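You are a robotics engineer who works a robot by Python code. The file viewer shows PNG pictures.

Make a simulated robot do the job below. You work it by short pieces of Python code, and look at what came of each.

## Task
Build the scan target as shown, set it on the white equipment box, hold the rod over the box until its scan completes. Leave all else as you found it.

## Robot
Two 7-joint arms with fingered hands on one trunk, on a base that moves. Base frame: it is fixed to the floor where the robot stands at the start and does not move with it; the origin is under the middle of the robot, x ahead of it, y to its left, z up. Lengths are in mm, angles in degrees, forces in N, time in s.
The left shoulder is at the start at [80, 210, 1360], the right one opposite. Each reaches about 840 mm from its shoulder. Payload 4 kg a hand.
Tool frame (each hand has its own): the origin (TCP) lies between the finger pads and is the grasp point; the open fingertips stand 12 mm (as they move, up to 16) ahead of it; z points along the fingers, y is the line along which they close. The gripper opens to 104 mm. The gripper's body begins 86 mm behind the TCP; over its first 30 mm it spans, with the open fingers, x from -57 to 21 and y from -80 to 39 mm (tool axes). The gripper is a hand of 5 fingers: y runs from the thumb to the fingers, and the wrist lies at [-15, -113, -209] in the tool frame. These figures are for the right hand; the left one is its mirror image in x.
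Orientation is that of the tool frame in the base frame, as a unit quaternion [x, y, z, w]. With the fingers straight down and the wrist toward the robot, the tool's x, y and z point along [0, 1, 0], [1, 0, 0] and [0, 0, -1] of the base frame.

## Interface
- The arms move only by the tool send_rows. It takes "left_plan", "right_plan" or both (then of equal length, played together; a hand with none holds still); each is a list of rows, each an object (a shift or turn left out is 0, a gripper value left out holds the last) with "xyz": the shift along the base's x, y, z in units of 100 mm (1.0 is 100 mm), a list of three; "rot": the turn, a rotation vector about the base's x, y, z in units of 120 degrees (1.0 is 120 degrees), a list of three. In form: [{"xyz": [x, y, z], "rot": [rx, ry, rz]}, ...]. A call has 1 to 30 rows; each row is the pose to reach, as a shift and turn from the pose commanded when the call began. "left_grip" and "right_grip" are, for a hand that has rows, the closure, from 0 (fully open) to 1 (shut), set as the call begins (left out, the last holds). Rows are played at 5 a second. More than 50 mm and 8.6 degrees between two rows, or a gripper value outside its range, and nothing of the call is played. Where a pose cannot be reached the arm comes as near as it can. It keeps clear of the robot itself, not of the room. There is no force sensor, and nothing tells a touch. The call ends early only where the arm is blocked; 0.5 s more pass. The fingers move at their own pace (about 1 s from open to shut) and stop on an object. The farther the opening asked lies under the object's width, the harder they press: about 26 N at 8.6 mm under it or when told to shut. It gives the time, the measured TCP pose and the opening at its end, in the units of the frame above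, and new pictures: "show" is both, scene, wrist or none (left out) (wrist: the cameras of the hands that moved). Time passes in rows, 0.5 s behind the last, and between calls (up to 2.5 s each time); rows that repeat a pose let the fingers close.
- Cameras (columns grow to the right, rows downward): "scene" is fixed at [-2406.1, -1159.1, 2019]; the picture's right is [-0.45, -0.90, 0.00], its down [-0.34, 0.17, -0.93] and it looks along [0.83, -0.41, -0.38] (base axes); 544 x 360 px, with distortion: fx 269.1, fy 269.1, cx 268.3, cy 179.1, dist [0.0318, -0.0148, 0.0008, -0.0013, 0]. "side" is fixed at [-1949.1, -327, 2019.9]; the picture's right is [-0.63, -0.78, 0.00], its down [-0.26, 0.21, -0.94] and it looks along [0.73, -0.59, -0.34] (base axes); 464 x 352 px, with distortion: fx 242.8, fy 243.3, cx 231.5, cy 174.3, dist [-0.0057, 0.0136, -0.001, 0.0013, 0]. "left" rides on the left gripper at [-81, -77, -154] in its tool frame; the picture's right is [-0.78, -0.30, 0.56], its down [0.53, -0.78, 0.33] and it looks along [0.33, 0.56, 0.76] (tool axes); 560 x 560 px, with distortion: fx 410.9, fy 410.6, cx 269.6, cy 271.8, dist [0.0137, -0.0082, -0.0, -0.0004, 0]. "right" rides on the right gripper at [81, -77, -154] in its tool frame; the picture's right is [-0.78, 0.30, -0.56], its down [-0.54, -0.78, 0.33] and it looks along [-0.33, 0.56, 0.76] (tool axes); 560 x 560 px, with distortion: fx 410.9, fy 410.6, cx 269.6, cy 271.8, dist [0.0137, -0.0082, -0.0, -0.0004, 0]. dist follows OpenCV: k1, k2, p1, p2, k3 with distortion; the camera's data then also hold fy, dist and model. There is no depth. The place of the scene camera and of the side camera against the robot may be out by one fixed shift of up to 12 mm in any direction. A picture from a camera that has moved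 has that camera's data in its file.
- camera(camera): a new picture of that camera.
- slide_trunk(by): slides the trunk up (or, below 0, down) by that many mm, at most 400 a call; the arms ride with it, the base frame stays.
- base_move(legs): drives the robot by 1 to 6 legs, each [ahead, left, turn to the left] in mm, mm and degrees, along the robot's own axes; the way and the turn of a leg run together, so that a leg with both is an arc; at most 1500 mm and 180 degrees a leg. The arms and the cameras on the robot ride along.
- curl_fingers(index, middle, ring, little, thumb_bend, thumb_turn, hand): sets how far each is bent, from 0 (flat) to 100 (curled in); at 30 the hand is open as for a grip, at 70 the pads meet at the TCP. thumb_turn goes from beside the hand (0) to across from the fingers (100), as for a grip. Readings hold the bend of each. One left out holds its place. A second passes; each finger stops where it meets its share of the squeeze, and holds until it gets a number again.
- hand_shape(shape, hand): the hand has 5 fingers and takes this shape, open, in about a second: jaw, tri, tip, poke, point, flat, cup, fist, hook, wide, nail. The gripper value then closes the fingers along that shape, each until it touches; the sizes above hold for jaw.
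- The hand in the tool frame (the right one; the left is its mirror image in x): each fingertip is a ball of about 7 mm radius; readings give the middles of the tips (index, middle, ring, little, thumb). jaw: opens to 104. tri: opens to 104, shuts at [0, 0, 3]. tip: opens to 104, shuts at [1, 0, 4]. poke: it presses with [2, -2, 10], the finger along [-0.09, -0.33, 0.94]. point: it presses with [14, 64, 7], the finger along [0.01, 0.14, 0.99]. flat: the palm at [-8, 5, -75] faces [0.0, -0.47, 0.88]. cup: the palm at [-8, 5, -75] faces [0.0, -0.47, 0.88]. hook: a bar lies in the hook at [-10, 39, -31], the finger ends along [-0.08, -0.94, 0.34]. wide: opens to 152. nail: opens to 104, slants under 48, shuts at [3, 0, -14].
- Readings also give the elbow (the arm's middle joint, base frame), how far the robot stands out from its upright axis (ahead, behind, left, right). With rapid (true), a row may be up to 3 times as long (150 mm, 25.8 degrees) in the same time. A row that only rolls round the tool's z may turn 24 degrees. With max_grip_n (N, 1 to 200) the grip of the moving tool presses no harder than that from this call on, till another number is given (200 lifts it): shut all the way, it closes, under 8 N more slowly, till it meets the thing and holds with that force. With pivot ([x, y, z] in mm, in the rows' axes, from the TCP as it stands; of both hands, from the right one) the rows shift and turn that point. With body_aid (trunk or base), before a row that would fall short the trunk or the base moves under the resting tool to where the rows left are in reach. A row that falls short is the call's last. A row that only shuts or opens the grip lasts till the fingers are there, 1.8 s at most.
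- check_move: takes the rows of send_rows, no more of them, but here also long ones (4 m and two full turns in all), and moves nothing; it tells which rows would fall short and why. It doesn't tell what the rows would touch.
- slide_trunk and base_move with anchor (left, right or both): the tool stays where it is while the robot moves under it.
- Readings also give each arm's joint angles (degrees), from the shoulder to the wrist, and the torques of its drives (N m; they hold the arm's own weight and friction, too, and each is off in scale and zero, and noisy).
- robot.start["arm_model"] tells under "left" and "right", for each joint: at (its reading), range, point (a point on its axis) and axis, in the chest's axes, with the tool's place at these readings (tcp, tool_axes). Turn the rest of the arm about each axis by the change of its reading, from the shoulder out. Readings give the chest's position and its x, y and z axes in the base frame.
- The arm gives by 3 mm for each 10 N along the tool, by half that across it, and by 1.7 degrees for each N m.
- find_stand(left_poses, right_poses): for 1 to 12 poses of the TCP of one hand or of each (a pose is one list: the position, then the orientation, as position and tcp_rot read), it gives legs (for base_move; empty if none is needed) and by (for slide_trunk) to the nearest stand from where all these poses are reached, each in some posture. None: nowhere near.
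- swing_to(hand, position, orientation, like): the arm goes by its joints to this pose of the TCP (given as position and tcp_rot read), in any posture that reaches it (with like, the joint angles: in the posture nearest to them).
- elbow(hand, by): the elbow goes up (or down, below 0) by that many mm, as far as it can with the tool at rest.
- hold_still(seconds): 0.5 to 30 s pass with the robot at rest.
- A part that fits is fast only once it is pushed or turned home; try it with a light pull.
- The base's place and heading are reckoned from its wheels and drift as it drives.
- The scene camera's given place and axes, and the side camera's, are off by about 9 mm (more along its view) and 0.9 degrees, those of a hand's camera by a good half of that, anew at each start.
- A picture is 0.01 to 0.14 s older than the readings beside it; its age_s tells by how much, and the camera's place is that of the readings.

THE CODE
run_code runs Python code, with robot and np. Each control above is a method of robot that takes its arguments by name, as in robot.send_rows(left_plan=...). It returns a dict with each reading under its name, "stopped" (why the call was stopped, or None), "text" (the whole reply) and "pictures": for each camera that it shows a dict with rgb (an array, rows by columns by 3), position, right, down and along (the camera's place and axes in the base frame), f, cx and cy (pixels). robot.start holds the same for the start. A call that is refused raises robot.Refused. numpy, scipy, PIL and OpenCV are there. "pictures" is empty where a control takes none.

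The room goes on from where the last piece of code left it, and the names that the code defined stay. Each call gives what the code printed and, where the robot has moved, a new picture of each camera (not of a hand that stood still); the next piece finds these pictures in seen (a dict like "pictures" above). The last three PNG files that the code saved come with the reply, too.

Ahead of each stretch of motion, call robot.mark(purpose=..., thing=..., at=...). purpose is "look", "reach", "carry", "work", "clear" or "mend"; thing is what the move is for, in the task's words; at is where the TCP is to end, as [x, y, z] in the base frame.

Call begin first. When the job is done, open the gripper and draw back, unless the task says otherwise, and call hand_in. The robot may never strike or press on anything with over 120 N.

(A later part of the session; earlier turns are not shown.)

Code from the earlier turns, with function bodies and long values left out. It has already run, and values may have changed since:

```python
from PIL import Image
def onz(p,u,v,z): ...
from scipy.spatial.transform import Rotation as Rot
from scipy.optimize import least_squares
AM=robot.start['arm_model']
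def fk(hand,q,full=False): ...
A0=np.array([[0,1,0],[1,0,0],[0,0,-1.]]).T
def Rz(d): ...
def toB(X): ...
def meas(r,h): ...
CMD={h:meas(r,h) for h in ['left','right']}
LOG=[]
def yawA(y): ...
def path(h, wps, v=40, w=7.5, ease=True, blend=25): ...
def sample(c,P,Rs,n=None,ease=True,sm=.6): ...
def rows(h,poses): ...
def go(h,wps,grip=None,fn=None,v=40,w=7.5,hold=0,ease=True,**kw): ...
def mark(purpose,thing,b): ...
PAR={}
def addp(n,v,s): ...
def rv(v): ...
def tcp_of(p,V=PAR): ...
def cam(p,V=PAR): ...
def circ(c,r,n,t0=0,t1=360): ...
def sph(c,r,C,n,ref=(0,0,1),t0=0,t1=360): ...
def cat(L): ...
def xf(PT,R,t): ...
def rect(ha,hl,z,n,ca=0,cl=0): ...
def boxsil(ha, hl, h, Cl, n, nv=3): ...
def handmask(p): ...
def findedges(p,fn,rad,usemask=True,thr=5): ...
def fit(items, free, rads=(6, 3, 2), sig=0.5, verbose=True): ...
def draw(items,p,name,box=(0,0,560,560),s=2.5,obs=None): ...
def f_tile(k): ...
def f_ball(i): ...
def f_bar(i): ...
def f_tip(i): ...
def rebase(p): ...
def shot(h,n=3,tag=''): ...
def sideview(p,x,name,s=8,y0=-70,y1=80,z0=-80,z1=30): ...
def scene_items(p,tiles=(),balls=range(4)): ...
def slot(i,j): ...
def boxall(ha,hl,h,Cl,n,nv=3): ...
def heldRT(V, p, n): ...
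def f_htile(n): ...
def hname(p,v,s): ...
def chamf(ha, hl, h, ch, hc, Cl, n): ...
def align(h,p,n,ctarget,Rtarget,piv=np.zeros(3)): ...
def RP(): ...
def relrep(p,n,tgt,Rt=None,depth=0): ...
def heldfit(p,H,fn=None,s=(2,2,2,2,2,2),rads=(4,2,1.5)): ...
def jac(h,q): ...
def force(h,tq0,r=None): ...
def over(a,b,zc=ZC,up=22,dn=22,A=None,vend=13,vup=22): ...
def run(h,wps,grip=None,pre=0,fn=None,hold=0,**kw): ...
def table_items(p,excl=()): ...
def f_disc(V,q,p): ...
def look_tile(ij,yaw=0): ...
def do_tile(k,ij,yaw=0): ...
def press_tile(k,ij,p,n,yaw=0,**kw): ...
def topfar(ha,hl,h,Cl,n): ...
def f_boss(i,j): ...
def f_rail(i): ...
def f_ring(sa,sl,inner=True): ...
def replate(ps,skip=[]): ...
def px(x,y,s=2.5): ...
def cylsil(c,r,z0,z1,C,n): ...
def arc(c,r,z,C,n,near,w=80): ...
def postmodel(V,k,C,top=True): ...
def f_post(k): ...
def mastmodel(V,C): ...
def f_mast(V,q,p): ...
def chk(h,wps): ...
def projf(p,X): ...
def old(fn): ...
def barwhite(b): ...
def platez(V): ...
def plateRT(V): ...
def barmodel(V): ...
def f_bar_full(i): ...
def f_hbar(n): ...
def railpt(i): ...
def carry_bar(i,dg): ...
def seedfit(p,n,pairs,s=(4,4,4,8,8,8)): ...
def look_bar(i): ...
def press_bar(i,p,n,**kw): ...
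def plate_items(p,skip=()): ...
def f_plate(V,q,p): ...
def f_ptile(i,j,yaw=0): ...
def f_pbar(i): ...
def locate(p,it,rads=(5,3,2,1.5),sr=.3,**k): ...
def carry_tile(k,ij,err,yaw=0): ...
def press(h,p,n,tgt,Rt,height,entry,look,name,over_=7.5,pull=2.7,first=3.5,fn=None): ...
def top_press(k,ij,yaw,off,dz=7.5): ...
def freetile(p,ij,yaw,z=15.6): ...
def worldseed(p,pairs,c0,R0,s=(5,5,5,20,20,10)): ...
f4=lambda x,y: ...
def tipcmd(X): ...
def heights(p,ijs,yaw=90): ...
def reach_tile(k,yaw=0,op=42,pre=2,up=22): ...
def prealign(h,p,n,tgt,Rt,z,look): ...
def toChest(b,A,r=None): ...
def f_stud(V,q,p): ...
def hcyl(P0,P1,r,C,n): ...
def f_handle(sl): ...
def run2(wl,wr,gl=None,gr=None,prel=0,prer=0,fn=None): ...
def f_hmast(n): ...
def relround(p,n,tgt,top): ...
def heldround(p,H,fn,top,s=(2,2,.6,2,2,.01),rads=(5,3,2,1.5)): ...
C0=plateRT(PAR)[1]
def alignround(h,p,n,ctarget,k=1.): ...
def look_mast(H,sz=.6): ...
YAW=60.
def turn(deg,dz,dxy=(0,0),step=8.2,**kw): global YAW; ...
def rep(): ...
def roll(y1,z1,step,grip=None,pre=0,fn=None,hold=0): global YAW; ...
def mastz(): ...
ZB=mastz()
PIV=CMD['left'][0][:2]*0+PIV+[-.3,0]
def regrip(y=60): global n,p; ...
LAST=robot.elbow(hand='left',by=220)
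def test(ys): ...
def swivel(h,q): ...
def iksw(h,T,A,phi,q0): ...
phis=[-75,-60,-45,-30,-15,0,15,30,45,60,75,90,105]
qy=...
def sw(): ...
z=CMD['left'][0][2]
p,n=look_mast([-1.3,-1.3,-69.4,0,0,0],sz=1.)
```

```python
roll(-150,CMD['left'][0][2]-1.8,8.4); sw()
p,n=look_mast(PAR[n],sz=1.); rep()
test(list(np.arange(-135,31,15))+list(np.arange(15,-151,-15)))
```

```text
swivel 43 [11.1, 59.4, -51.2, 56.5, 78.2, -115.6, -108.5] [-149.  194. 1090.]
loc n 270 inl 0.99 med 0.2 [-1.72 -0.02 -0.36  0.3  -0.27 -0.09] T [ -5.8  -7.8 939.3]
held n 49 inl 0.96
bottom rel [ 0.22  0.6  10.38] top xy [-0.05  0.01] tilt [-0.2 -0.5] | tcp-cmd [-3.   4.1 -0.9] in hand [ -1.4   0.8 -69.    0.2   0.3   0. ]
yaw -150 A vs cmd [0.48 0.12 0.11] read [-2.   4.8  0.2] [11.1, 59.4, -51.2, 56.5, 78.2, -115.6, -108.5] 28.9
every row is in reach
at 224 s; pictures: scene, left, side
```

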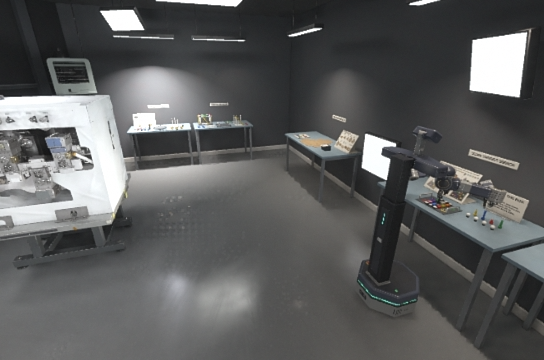

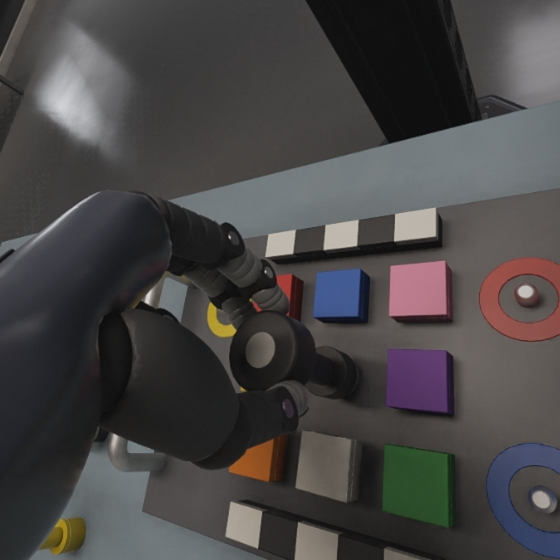

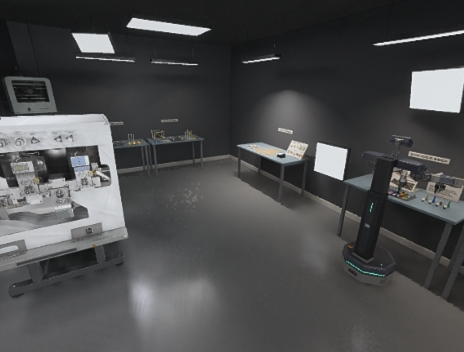

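```python
def ok_(ys): 
    poses=[(np.r_[PIV,CMD['left'][0][2]],yawA(y)) for y in ys]
    return 'every row' in robot.check_move(left_plan=rows('left',poses))['text']
def stroke(y0=45,y1=-148):
    global p,n,ZB
    ZB=mastz()
    if not ok_(list(np.linspace(YAW,y0,13)[1:])+list(np.linspace(y0,y1,13)[1:])): y0=30
    roll(y0,C0[2]+ZB+69.8+2.5,16,grip=1-52/104,pre=1)
    roll(y1,CMD['left'][0][2]-2.2,11,grip=1.0,fn=18,pre=3)
    p,n=look_mast([-1.3,0,-69.4,0,0,0],sz=1.); print('>>> from',y0,'z',round(mastz(),2),'sank',round(ZB-mastz(),2),'plate yaw',round(-PAR['n%d'%p['id']][5],2)); sw()
    return ZB-mastz()
for k in range(2):
    d_=stroke()
    if d_<.35 or abs(PAR['n%d'%p['id']][5])>1: break
```

```text
loc n 268 inl 0.98 med 0.19 [-2.67 -0.91  0.44  0.31 -0.2   0.38] T [ -5.3  -8.8 939.7]
held n 51 inl 0.98
bottom rel [0.23 0.6  9.95] top xy [0.07 0.17] tilt [-0.1 -0.3] | tcp-cmd [-2.5  3.1 -0.7] in hand [ -2.   -0.7 -69.9  -0.1   0.6  -0. ]
>>> from 30 z 9.95 sank 0.43 plate yaw -0.38
swivel 55 [15.3, 64.1, -63.5, 57.0, 89.9, -109.0, -106.4] [-141.  221. 1110.]
loc n 267 inl 0.99 med 0.21 [-2.09 -1.65 -0.35  0.25 -0.18  0.2 ] T [ -5.5  -8.9 939.1]
held n 50 inl 0.94
bottom rel [0.15 0.44 9.11] top xy [ 0.   -0.02] tilt [-0.1 -0.4] | tcp-cmd [-2.6  3.  -0.8] in hand [ -1.7  -0.9 -70.1  -0.3   0.3  -0. ]
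>>> from 30 z 9.11 sank 0.84 plate yaw -0.2
swivel 57 [15.9, 64.6, -65.4, 57.7, 91.1, -107.7, -106.2] [-137.  222. 1113.]
at 243 s; pictures: scene, side
```

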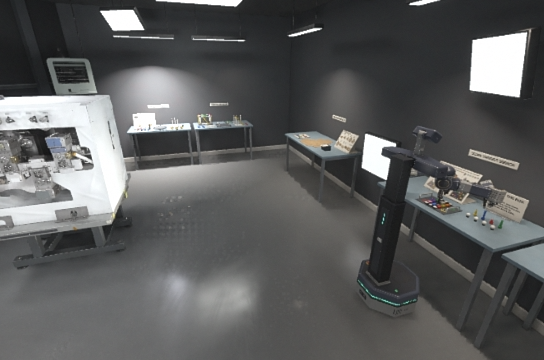

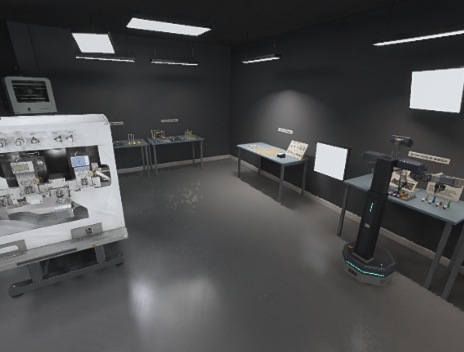

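```python
for k in range(3):
    d_=stroke(30)
    if d_<.25 or abs(PAR['n%d'%p['id']][5])>1 or mastz()<7: break
rep(); draw(look_mast.d[0],p,'a.png',(200,280,400,420),6)
```

```text
loc n 268 inl 0.99 med 0.2 [-2.74 -0.66 -0.37  0.11 -0.09  0.32] T [ -5.1  -8.5 938.9]
held n 49 inl 0.98
bottom rel [0.16 0.57 8.75] top xy [0.05 0.2 ] tilt [-0.1 -0.3] | tcp-cmd [-2.2  3.4 -0.2] in hand [ -1.1  -0.8 -70.3  -0.2   0.1   0. ]
>>> from 30 z 8.75 sank 0.36 plate yaw -0.32
swivel 58 [16.3, 65.3, -67.0, 57.7, 92.4, -106.9, -106.1] [-138.  224. 1113.]
loc n 265 inl 0.99 med 0.21 [-2.77 -1.26 -0.57  0.23 -0.08 -0.08] T [ -4.9  -8.2 937.8]
held n 47 inl 0.96
bottom rel [0.22 0.66 7.96] top xy [0.02 0.01] tilt [-0.1 -0.5] | tcp-cmd [-2.1  3.7 -0.9] in hand [ -0.8  -0.6 -69.9  -0.3   0.2   0. ]
>>> from 30 z 7.96 sank 0.79 plate yaw 0.08
swivel 59 [16.4, 65.7, -67.9, 57.4, 93.1, -106.5, -106.4] [-136.  228. 1119.]
loc n 259 inl 0.98 med 0.19 [-1.96 -0.77  0.67  0.26 -0.22  0.04] T [ -5.5  -9.3 936.7]
held n 48 inl 0.94
bottom rel [0.16 0.56 7.22] top xy [-0.13 -0.16] tilt [-0.2 -0.6] | tcp-cmd [-2.7  2.6 -1.3] in hand [ -1.8  -0.9 -69.6  -0.1   0.3   0. ]
>>> from 30 z 7.22 sank 0.75 plate yaw -0.04
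swivel 61 [16.1, 66.1, -69.0, 57.0, 93.9, -106.0, -106.6] [-136.  224. 1121.]
yaw -148 A vs cmd [ 0.35 -0.02 -0.15] read [-1.3  3.5 -0.7] [16.1, 66.1, -69.0, 57.0, 93.9, -106.0, -106.6] 28.2
at 272 s; pictures: scene, side, a.png
```

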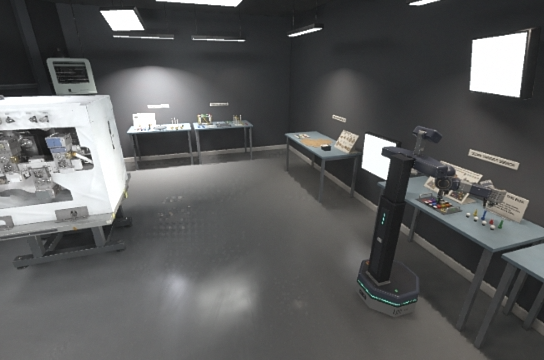

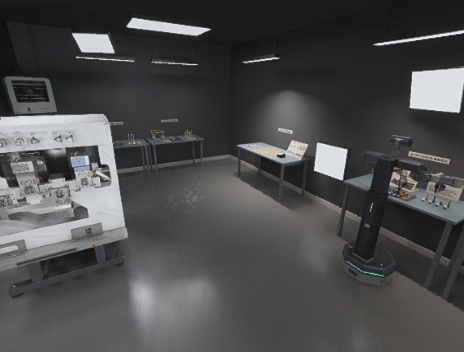

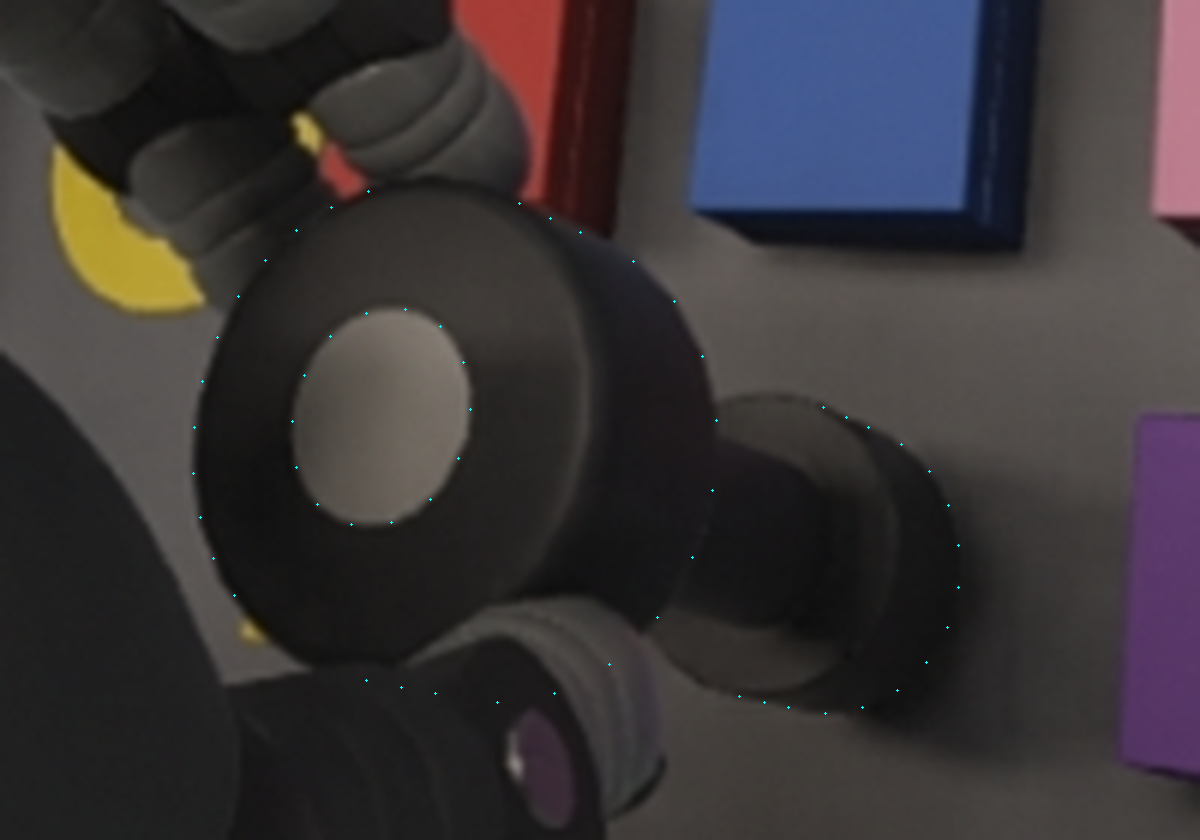

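```python
R_,c_=plateRT(PAR); hr=c_+R_@np.array([0,-139,41.2]); U=Rz(90-.25)
g=hr+[0,0,2.5]+U@np.array([.8,0,0])-np.array([-1.5,3.2,.8]); c=CMD['right'][0]
mark('reach','plate handle',g)
wps=[(c+[-35,25,8],None),(g+[10,-15,50],U@A0),(g+[0,0,25],None,25),(g,None,12)]
print(robot.check_move(right_plan=rows('right',sample(*path('right',wps))))['text'])
run('right',wps,grip=1-30/104)
pr=shot('right'); it=plate_items(pr,['mast'])+[(pr,f_handle(-1))]; locate(pr,it); err=tcp_of(pr)[0]-(hr+[0,0,2.5]+U@np.array([.8,0,0])); print(err); draw(it,pr,'a.png')
```

```text
every row is in reach
right fingertips at the last pose, as now bent (base frame): [[-1294.0, -3449.0, 900.0], [-1298.0, -3466.0, 900.0], [-1333.0, -3476.0, 959.0], [-1336.0, -3487.0, 966.0], [-1347.0, -3448.0, 901.0]]
right at [  -5.  -147.5  904.3] err [-1.2  1.6  1.5] rot err [0.   0.   0.15] open 28.6
loc n 339 inl 0.9 med 0.22 [-1.53  2.01  1.07  0.04 -0.1  -0.  ] T [  -5.7 -144.5  903.8]
[-0.54  1.42  0.24]
at 276 s; pictures: scene, right, side, a.png
```

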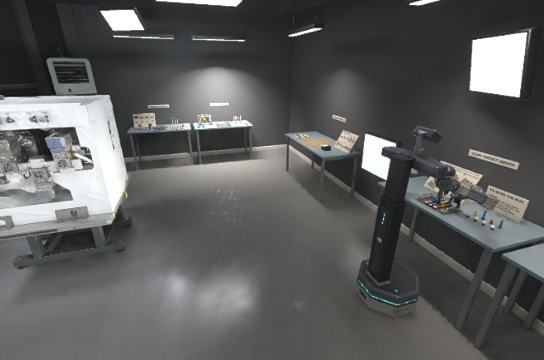

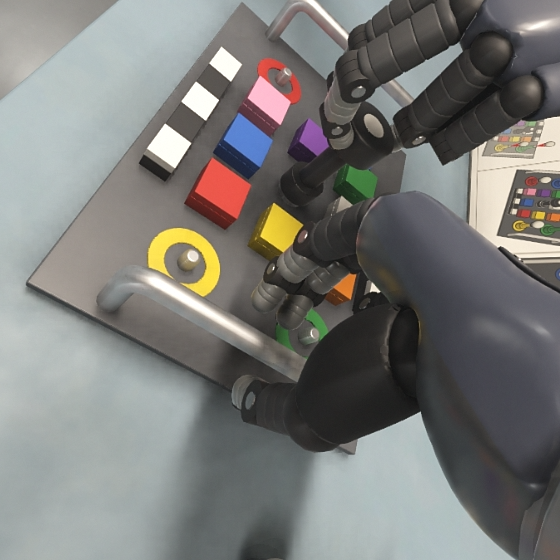

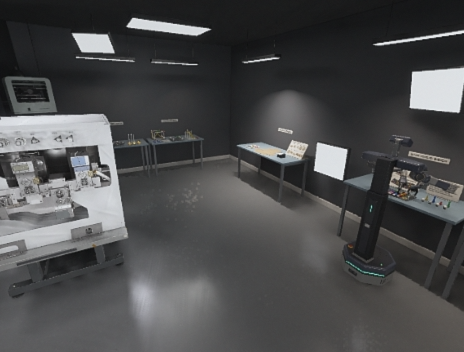

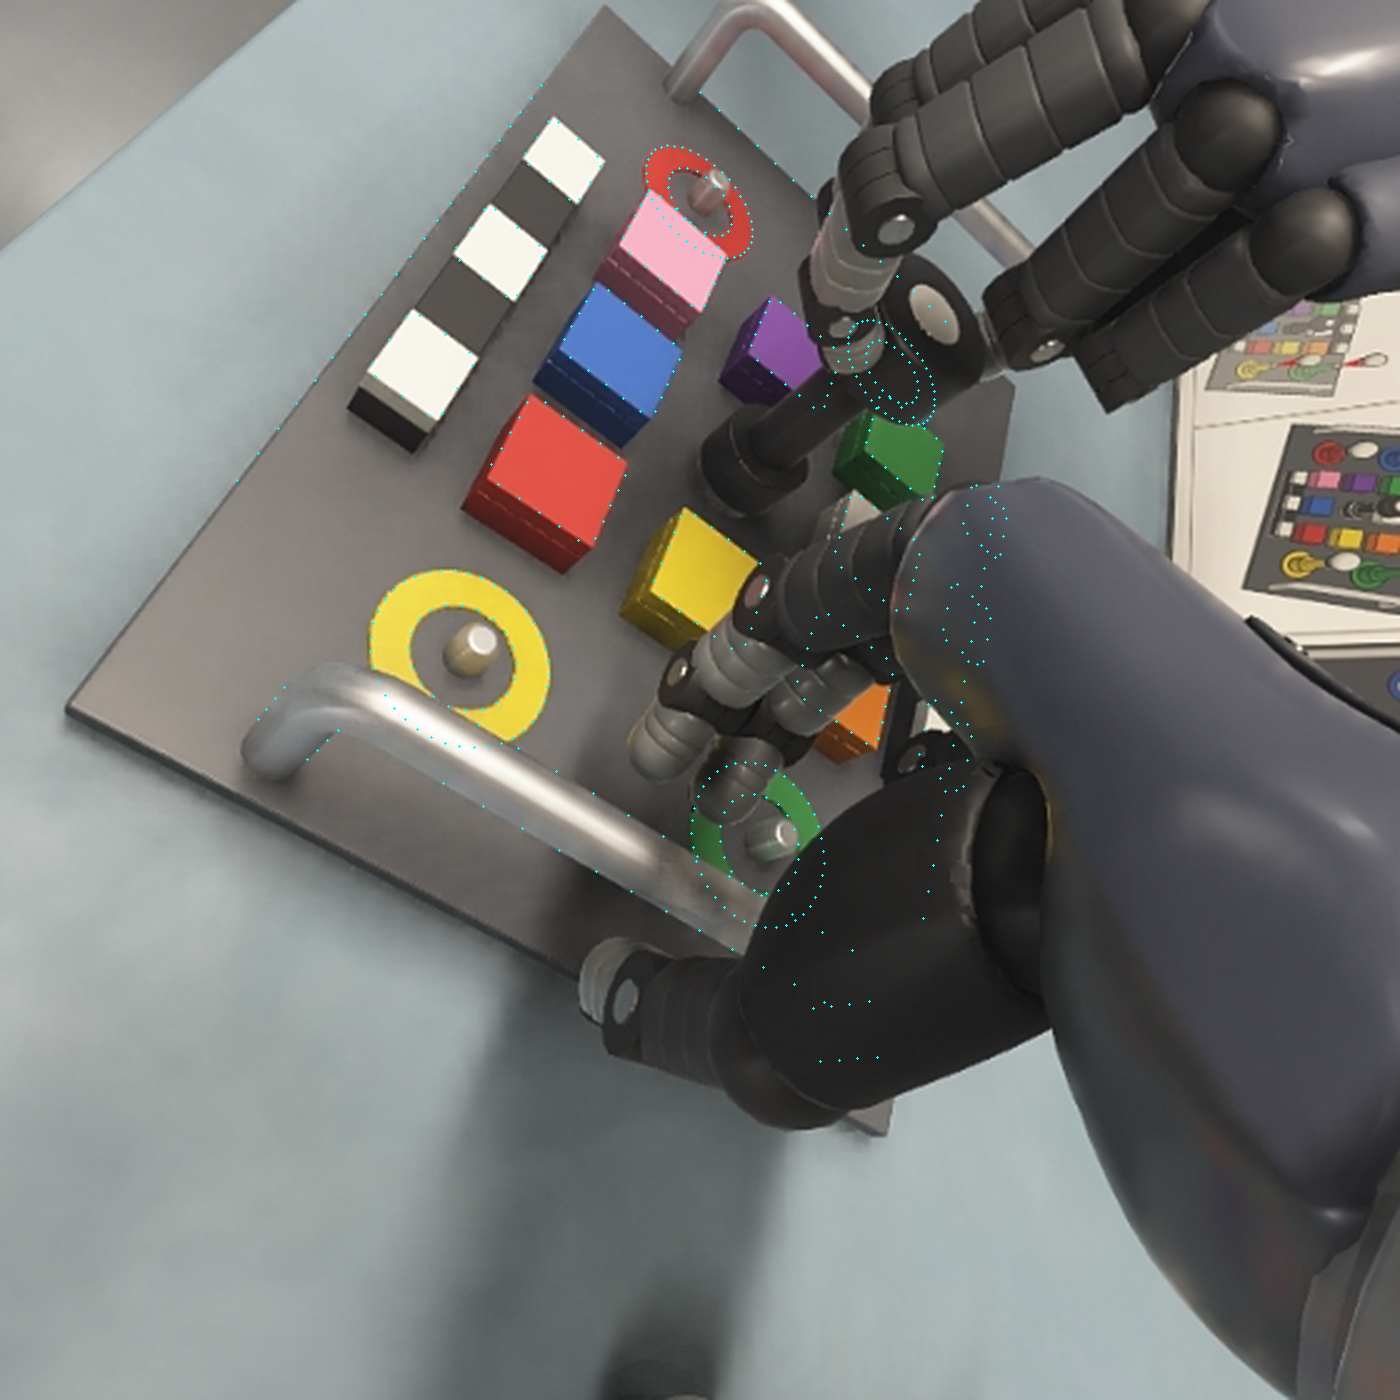

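```python
mark('work','plate handle',CMD['right'][0])
go('right',[(CMD['right'][0]+[0,-1.4,-.3],None)],grip=1.0,fn=18,hold=2)
def f_footz(n):
    def f(V,q,p):
        R,c=plateRT(V); c=c+[0,0,V[n][0]]; C=R.T@(q['position']-c); d=V['mast']
        return xf(cat([arc((0,0),d[1],0,C,16,True,70),circ((0,0,d[4]),d[3],20)]),R,c)
    return f
def rightz():
    q_=shot('right',3); it=plate_items(q_,['mast']); locate(q_,it); addp('mz',[mastz()],2); fit([(q_,f_footz('mz'))],['mz'],rads=(3,1.5),verbose=False); print('mast z by right cam',PAR['mz']); return q_
rightz()
test(list(np.arange(-135,31,15))+list(np.arange(15,-149,-15)))
mark('work','mast',(*PIV,CMD['left'][0][2]))
if ok_(list(np.arange(-135,31,15))+list(np.arange(15,-149,-15))):
    for k in range(2):
        d_=stroke(30); rep(); rightz()
        if d_<.25 or abs(PAR['n%d'%p['id']][5])>1: break
```

```text
right at [  -5.9 -149.   904.4] err [-2.2  1.6  1.9] rot err [ 0.01 -0.16  0.15] open 5.4
loc n 303 inl 0.9 med 0.21 [-1.42  2.48  0.16  0.05 -0.13 -0.09] T [  -6.3 -147.   904. ]
mast z by right cam [6.97]
every row is in reach
loc n 263 inl 0.97 med 0.21 [-3.8   0.12 -0.74  0.13 -0.19  0.05] T [ -8.3  -6.9 935.7]
held n 30 inl 0.73
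bottom rel [0.12 0.05 5.94] top xy [-2.69  1.23] tilt [-2.2  0.9] | tcp-cmd [-5.4  5.  -1.5] in hand [ -2.9   3.1 -69.9   2.3   1.4   0. ]
>>> from 30 z 5.94 sank 1.28 plate yaw -0.05
swivel 62 [16.7, 66.7, -70.9, 56.9, 95.6, -104.9, -106.2] [-135.  229. 1127.]
yaw -148 A vs cmd [0.24 0.27 0.73] read [-3.4  4.5 -0.8] [16.7, 66.7, -70.9, 56.9, 95.6, -104.9, -106.2] 26.6
loc n 295 inl 0.91 med 0.22 [-0.29  2.58  0.27  0.06 -0.27  0.12] T [  -6.6 -146.5  904.2]
mast z by right cam [6.49]
loc n 69 inl 0.88 med 0.25 [ 2.37 -1.91  0.39  0.68  0.47  2.59] T [ -4.  -15.9 934.6]
held n 15 inl 0.67
bottom rel [-0.71 -8.18  5.7 ] top xy [ 1.96 -7.91] tilt [2.  0.2] | tcp-cmd [-1.2 -4.  -1.3] in hand [  0.4  -0.2 -69.   -0.6  -1.2   0. ]
>>> from 30 z 5.7 sank 0.24 plate yaw -2.59
swivel 63 [16.7, 66.9, -71.8, 57.6, 96.7, -104.1, -106.5] [-135.  225. 1126.]
yaw -148 A vs cmd [0.   0.72 2.34] read [-6.1 -2.1 -0.3] [16.7, 66.9, -71.8, 57.6, 96.7, -104.1, -106.5] 3.6
loc n 137 inl 0.68 med 0.5 [-2.26 -0.49 -0.98  0.17 -0.56 -0.08] T [  -6.2 -147.9  902.6]
mast z by right cam [5.64]
at 298 s; pictures: scene, right, left, side
```

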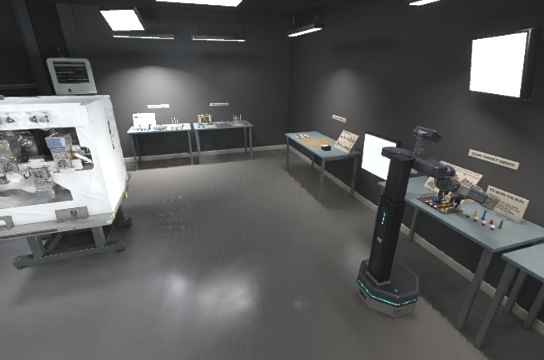

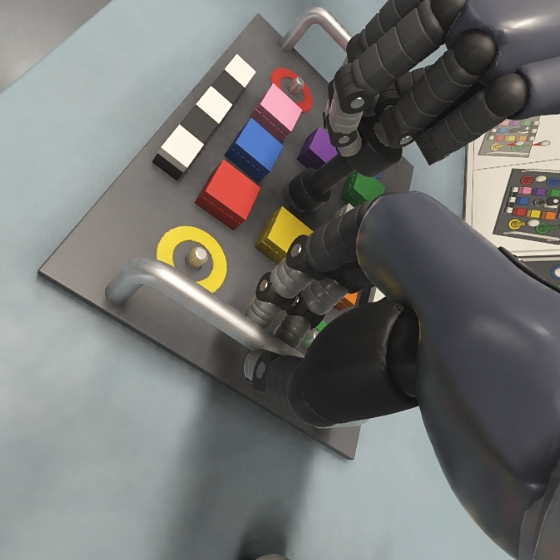

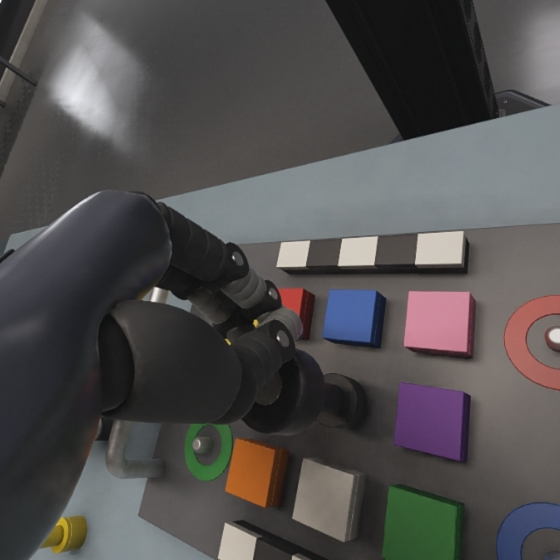

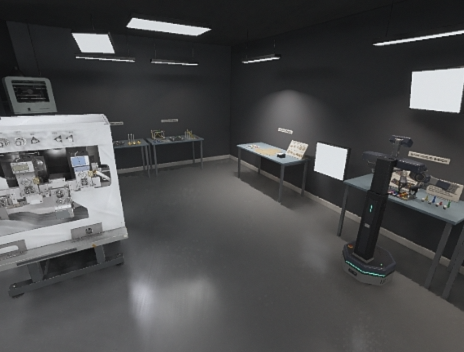

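```python
print([(q_['id'],q_['hand']) for q_ in LOG[-6:]]); print(LAST['left_fingertips'],LAST['left_bend'])
ims=[np.array(Image.fromarray(q_['rgb']).crop((160,230,420,460)).resize((702,621),Image.LANCZOS)) for q_ in (LOG[-4],LOG[-2])]
im2=[np.array(Image.fromarray(q_['rgb']).crop((250,70,440,238)).resize((702,621),Image.LANCZOS)) for q_ in (LOG[-3],LOG[-1])]
Image.fromarray(np.clip(np.vstack([np.hstack(ims),np.hstack(im2)])*1.5,0,255).astype(np.uint8)).save('a.png')
im3=[np.array(Image.fromarray(q_['rgb']).crop((275,150,345,220)).resize((490,490),Image.LANCZOS)) for q_ in (LOG[-5],LOG[-3],LOG[-1])]
Image.fromarray(np.clip(np.hstack(im3)*2.,0,255).astype(np.uint8)).save('b.png')
```

```text
[(94, 'right'), (95, 'right'), (96, 'left'), (97, 'right'), (98, 'left'), (99, 'right')]
[[-8.7, 10.5, 4.1], [10.2, 6.7, 3.9], [26.1, -4.3, -65.5], [36.9, -6.2, -70.6], [-12.4, 3.6, -2.2]] [67.0, 71.0, 100.0, 100.0, 74.0, 96.0]
at 298 s; pictures: a.png, b.png
```

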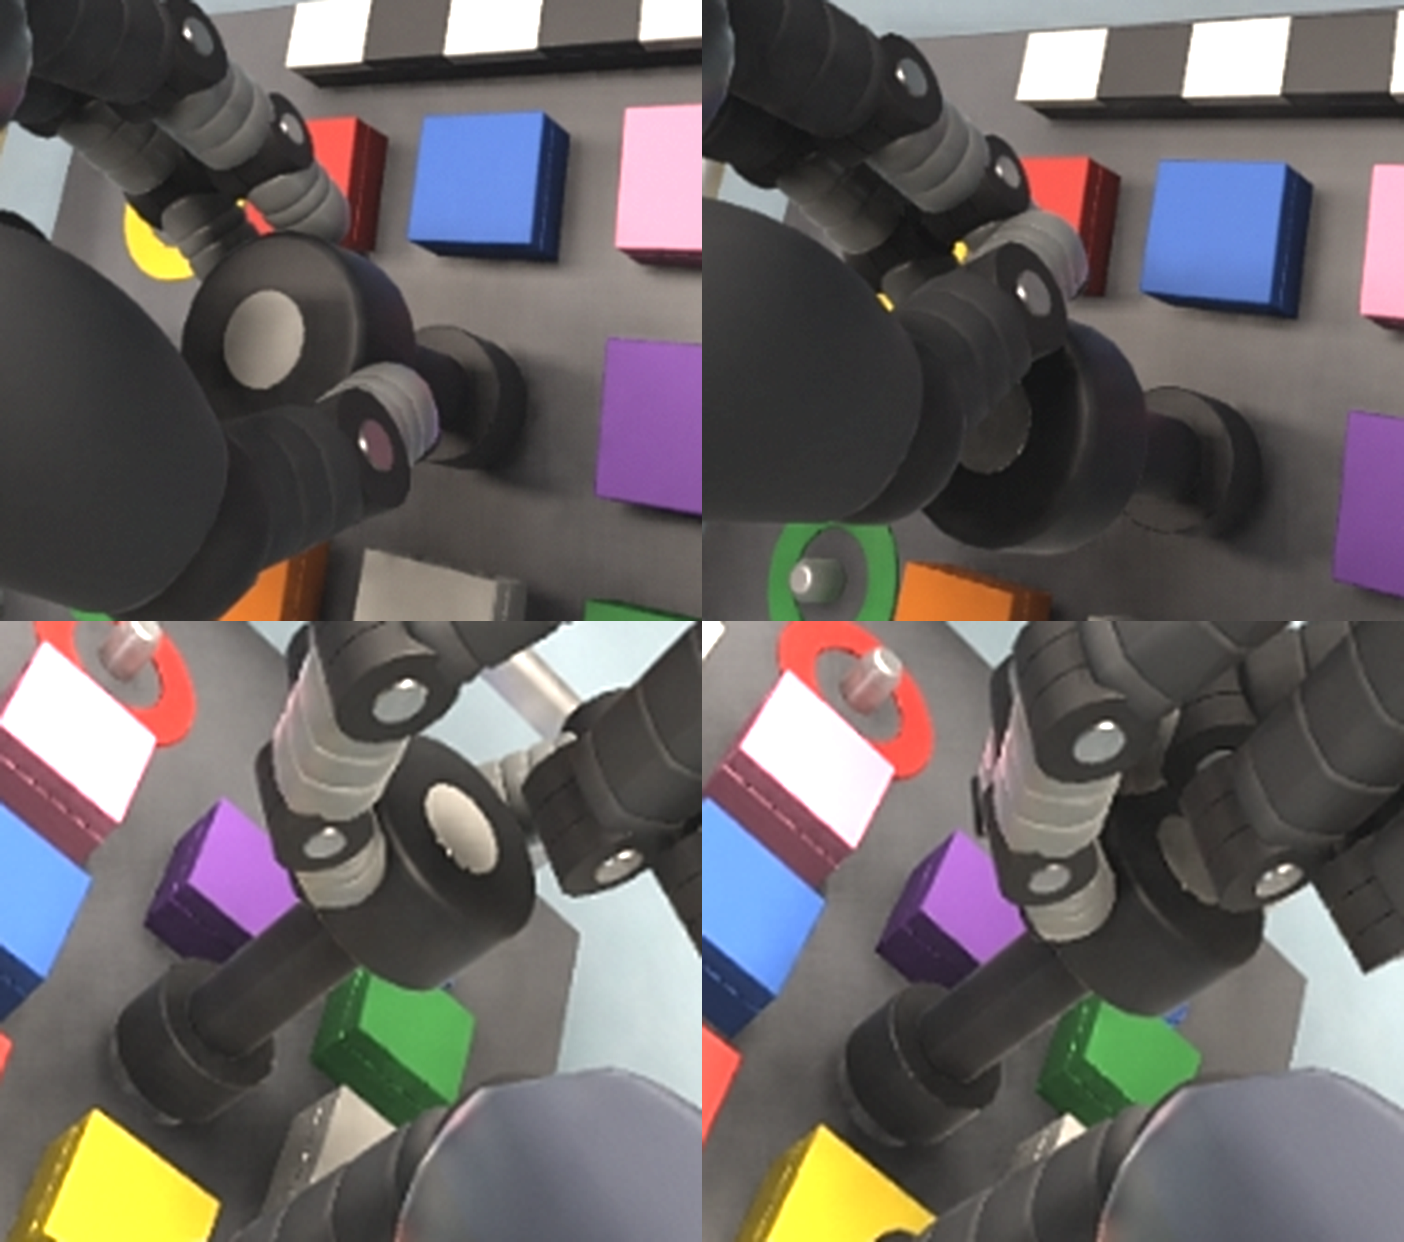

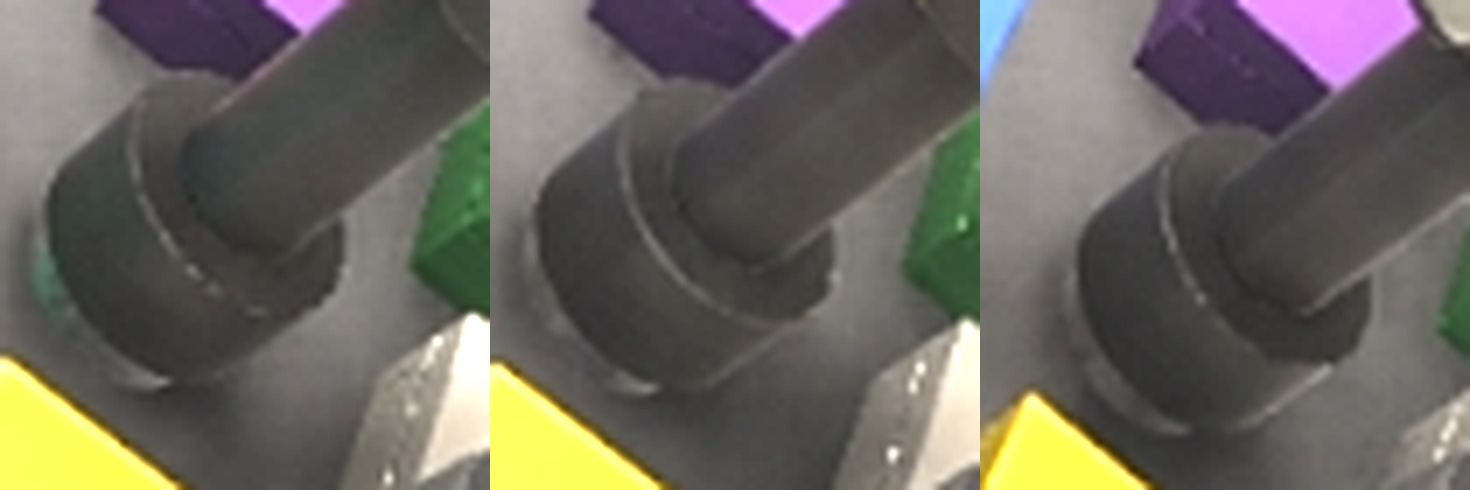

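```python
mark('mend','mast',CMD['left'][0])
go('left',[(CMD['left'][0]+[0,0,3],None)],grip=1-62/104,hold=3)
pl=shot('left',4); pr=shot('right',4)
print(LAST['left_fingertips'])
Image.fromarray(np.hstack([pl['rgb'],pr['rgb']])).resize((1680,840),Image.LANCZOS).save('a.png')
```

```text
left at [ -3.6 -11.1 938.4] err [-0.7  0.8 -0.5] rot err [0.11 0.04 0.1 ] open 62.5
[[-8.5, 38.4, 4.8], [9.4, 38.3, 3.8], [25.2, -6.9, -54.7], [35.7, -8.4, -62.3], [0.0, -39.8, 3.1]]
at 300 s; pictures: scene, left, side, a.png
```

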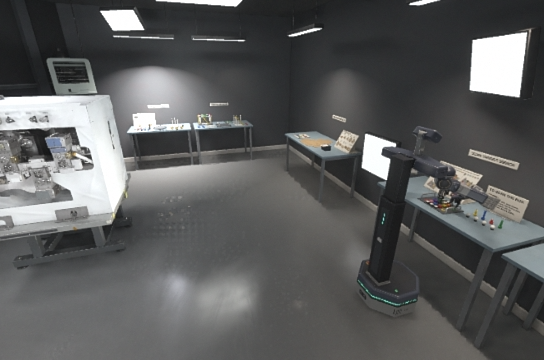

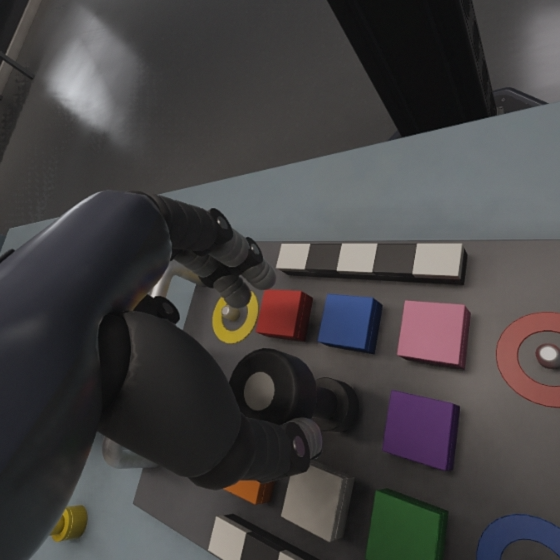

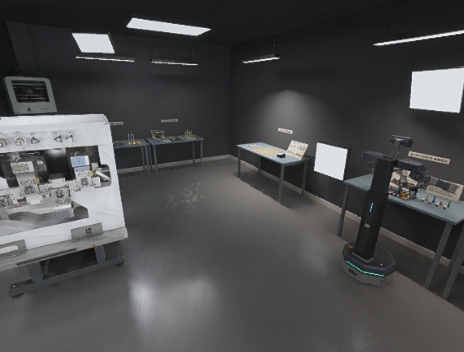

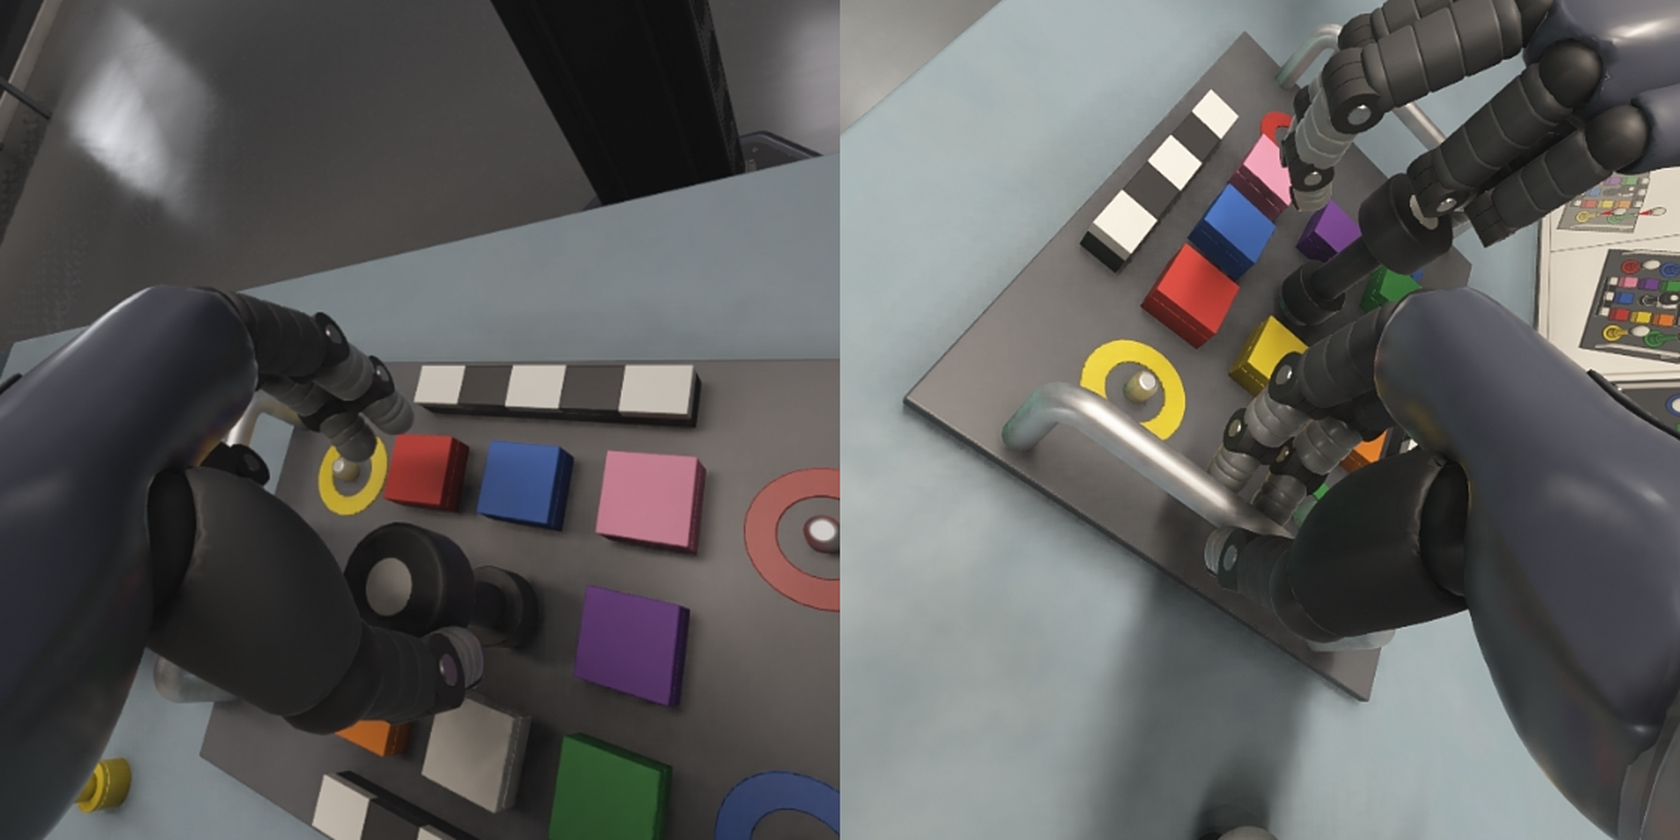

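```python
import inspect
print({k:np.round(v,2).tolist() for k,v in PAR.items() if not (k[0] in 'nh' and k[1:].isdigit())})
from PIL import Image
Image.fromarray(LOG[-2]['rgb'].astype(np.uint8)).resize((1120,1120),Image.LANCZOS).save('a.png')
Image.fromarray(LOG[-1]['rgb'].astype(np.uint8)).resize((1120,1120),Image.LANCZOS).save('b.png')
print(LOG[-1].keys())
```

```text
{'m_left': [-1.05, -1.19, 0.46, -0.09, 0.26, 0.63], 'm_right': [2.53, -3.06, -6.83, 0.3, 0.2, 0.76], 'zt': [850.92], 'tile': [14.89, 15.54], 'plate': [-4.63, -7.76, -0.24, 8.03], 'pd': [149.86, 105.02, 98.03, 45.03, 21.57, 12.93], 't_red': [-96.24, -237.14, -0.59], 't_orange': [-96.97, -302.05, -0.67], 't_yellow': [-97.66, -366.93, -0.58], 't_green': [-98.28, -431.87, -0.6], 't_blue': [-26.37, -237.88, -0.65], 't_purple': [-27.01, -302.77, -0.64], 't_pink': [-27.81, -367.57, -0.38], 't_white': [-28.33, -432.73, -0.35], 'b0': [53.35, -238.68], 'b1': [52.7, -303.57], 'b2': [52.0, -368.5], 'b3': [51.34, -433.43], 'ball': [14.46, 23.0], 'bar': [9.07, 58.0, 15.48, 11.63, 46.29], 'bar0': [-41.12, 281.91, -0.56], 'bar1': [-101.04, 282.34, -0.5], 'tipr': [6.82], 'boss': [48.0, 48.0, 8.97, 8.31, 10.6, 7.5], 'rail': [87.03, 52.01, 3.06, 8.39, 1.5], 'ptile': [15.12], 'disc': [10.62, 4.87], 'pl2': [-1.33, 8.0], 'post': [11.79, 18.0, 6.81, 3.98, 7.54], 'ph_yellow': [48.88], 'pp_yellow': [133.43, -239.49], 'ph_blue': [78.85], 'pp_blue': [132.82, -304.44], 'ph_red': [34.04], 'pp_red': [132.18, -369.35], 'ph_green': [64.02], 'pp_green': [131.59, -434.31], 'mast': [18.6, 13.79, 6.5, 8.07, 75.15, 17.86, 15.0], 'mp': [58.92, 261.26], 'plate0': [-3.61, -8.18, -0.57, 8.95], 'barcap': [5.5], 'pbar': [14.85, 87.24], 'stud': [2.93, 18.36, 4.0], 'hd': [138.99, 41.22, 5.96, 69.95], 'mz': [5.64]}
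dict_keys(['position', 'right', 'down', 'along', 'f', 'cx', 'cy', 'fy', 'dist', 'model', 'age_s', 'rgb', 'hand', 'tag', 'T', 'A', 'tips', 'open', 'id', 'Tr', 'Ar', 'ct', 'cR', 'cmd'])
at 300 s; pictures: a.png, b.png
```

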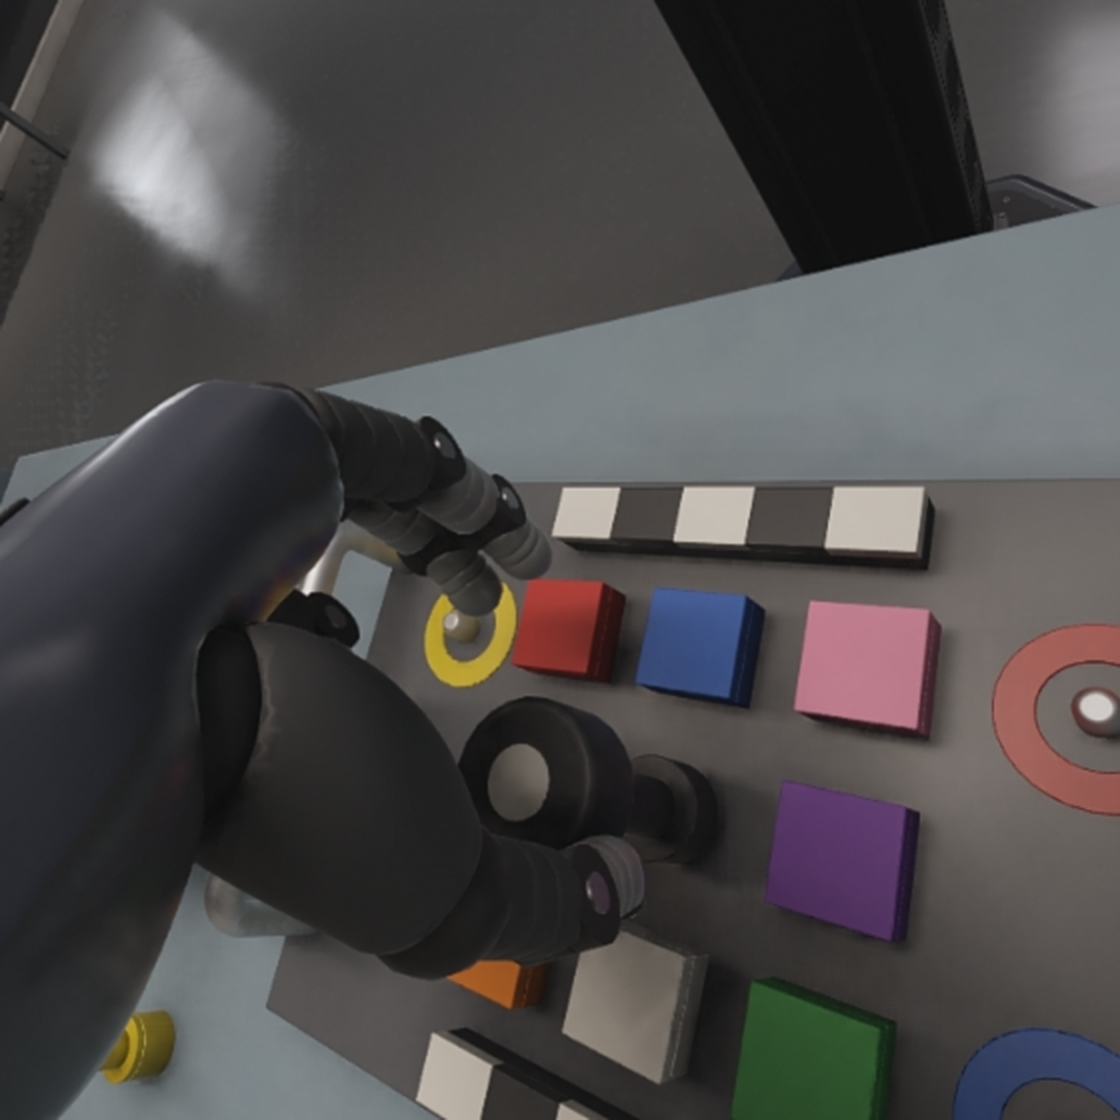

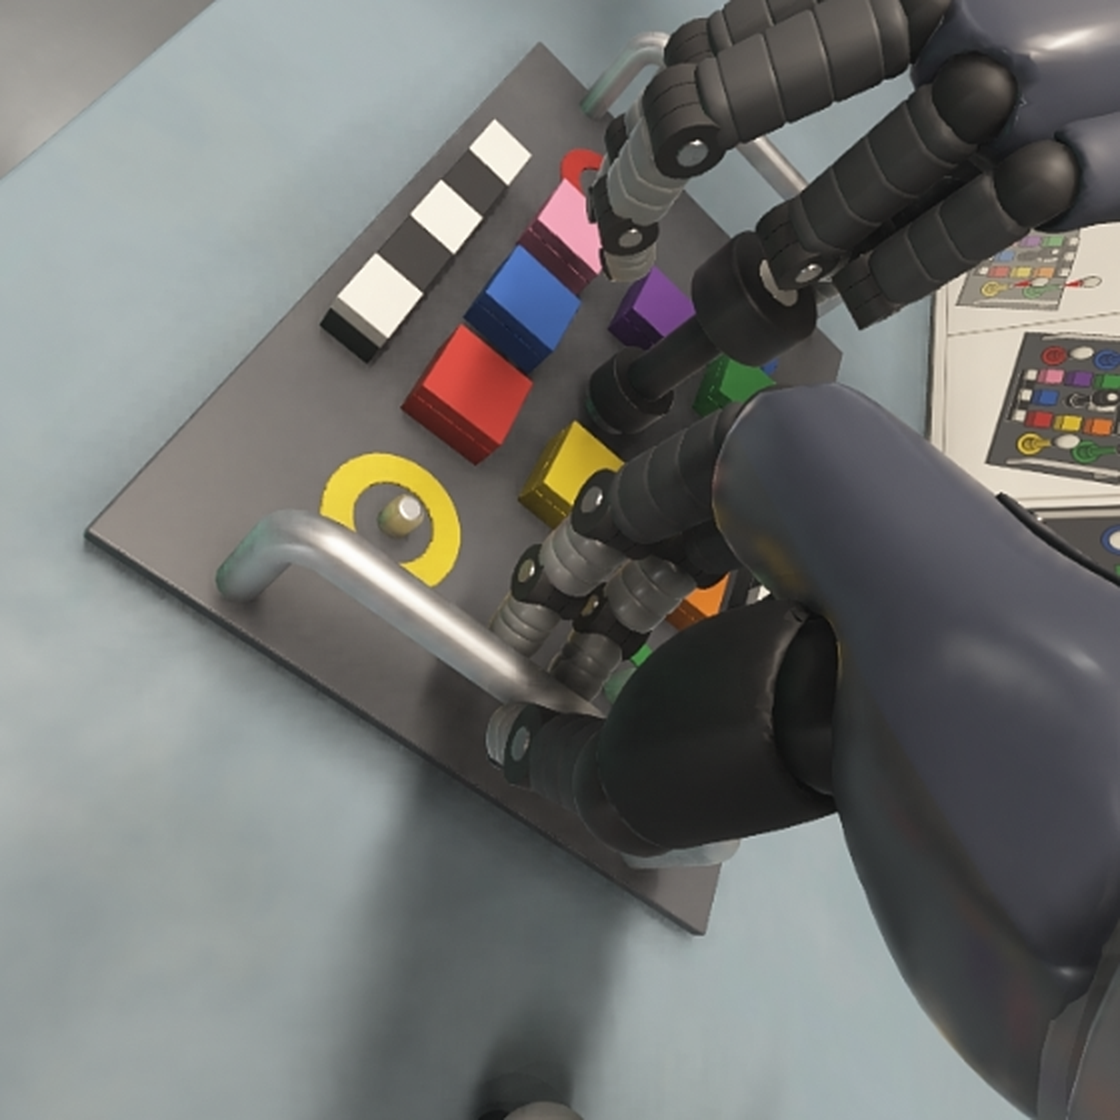

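```python
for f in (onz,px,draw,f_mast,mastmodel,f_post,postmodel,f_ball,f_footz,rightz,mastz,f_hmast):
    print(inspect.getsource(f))
pl,pr=LOG[-2],LOG[-1]
q=cam(pr)
zr=PAR['zt'][0]+PAR['plate0'][3]
for u in [(86,535),(541,43),(706,935)]:
    print(onz(q,((u[0]+.5)/2-.5,(u[1]+.5)/2-.5),zr-1.3))
```

```text
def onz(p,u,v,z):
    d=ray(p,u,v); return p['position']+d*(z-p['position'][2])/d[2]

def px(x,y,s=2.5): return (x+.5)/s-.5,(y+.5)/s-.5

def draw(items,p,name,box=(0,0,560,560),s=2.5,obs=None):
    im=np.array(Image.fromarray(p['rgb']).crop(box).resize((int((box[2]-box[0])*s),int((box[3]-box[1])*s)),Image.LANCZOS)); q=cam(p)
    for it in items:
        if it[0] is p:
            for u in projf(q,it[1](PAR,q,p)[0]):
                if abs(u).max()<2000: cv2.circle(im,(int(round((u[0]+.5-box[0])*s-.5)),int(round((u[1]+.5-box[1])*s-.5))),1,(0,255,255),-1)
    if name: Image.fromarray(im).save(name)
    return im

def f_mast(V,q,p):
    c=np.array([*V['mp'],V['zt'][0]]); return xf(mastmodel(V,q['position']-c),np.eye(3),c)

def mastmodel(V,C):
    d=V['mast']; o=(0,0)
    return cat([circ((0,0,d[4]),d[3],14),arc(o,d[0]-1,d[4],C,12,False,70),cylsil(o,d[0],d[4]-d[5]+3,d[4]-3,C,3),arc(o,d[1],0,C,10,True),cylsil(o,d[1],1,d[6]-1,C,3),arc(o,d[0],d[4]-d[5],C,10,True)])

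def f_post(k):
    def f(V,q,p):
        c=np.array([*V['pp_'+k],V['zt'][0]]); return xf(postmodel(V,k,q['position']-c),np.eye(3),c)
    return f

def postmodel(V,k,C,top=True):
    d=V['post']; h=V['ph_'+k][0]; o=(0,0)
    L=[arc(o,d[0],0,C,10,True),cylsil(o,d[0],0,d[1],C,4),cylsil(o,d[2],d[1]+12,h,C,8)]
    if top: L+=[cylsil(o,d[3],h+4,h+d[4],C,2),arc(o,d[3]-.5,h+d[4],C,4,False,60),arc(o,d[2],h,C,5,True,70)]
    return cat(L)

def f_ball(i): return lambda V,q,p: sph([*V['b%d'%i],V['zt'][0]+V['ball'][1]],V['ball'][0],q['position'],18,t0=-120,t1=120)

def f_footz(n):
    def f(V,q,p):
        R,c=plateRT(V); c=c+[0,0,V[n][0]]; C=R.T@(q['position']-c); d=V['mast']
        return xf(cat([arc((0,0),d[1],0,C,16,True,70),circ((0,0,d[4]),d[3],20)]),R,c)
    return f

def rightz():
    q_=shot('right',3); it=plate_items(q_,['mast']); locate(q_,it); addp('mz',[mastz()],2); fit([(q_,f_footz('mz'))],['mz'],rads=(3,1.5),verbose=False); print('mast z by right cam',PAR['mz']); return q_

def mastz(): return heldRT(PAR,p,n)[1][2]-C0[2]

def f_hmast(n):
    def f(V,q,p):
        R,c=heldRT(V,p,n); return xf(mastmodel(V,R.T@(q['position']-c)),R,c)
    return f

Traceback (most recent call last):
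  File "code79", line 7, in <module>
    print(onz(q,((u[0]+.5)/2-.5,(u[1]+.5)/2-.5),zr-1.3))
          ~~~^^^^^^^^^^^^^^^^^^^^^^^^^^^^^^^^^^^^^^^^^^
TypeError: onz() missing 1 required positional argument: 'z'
at 300 s; pictures: none, as the robot has not moved
```

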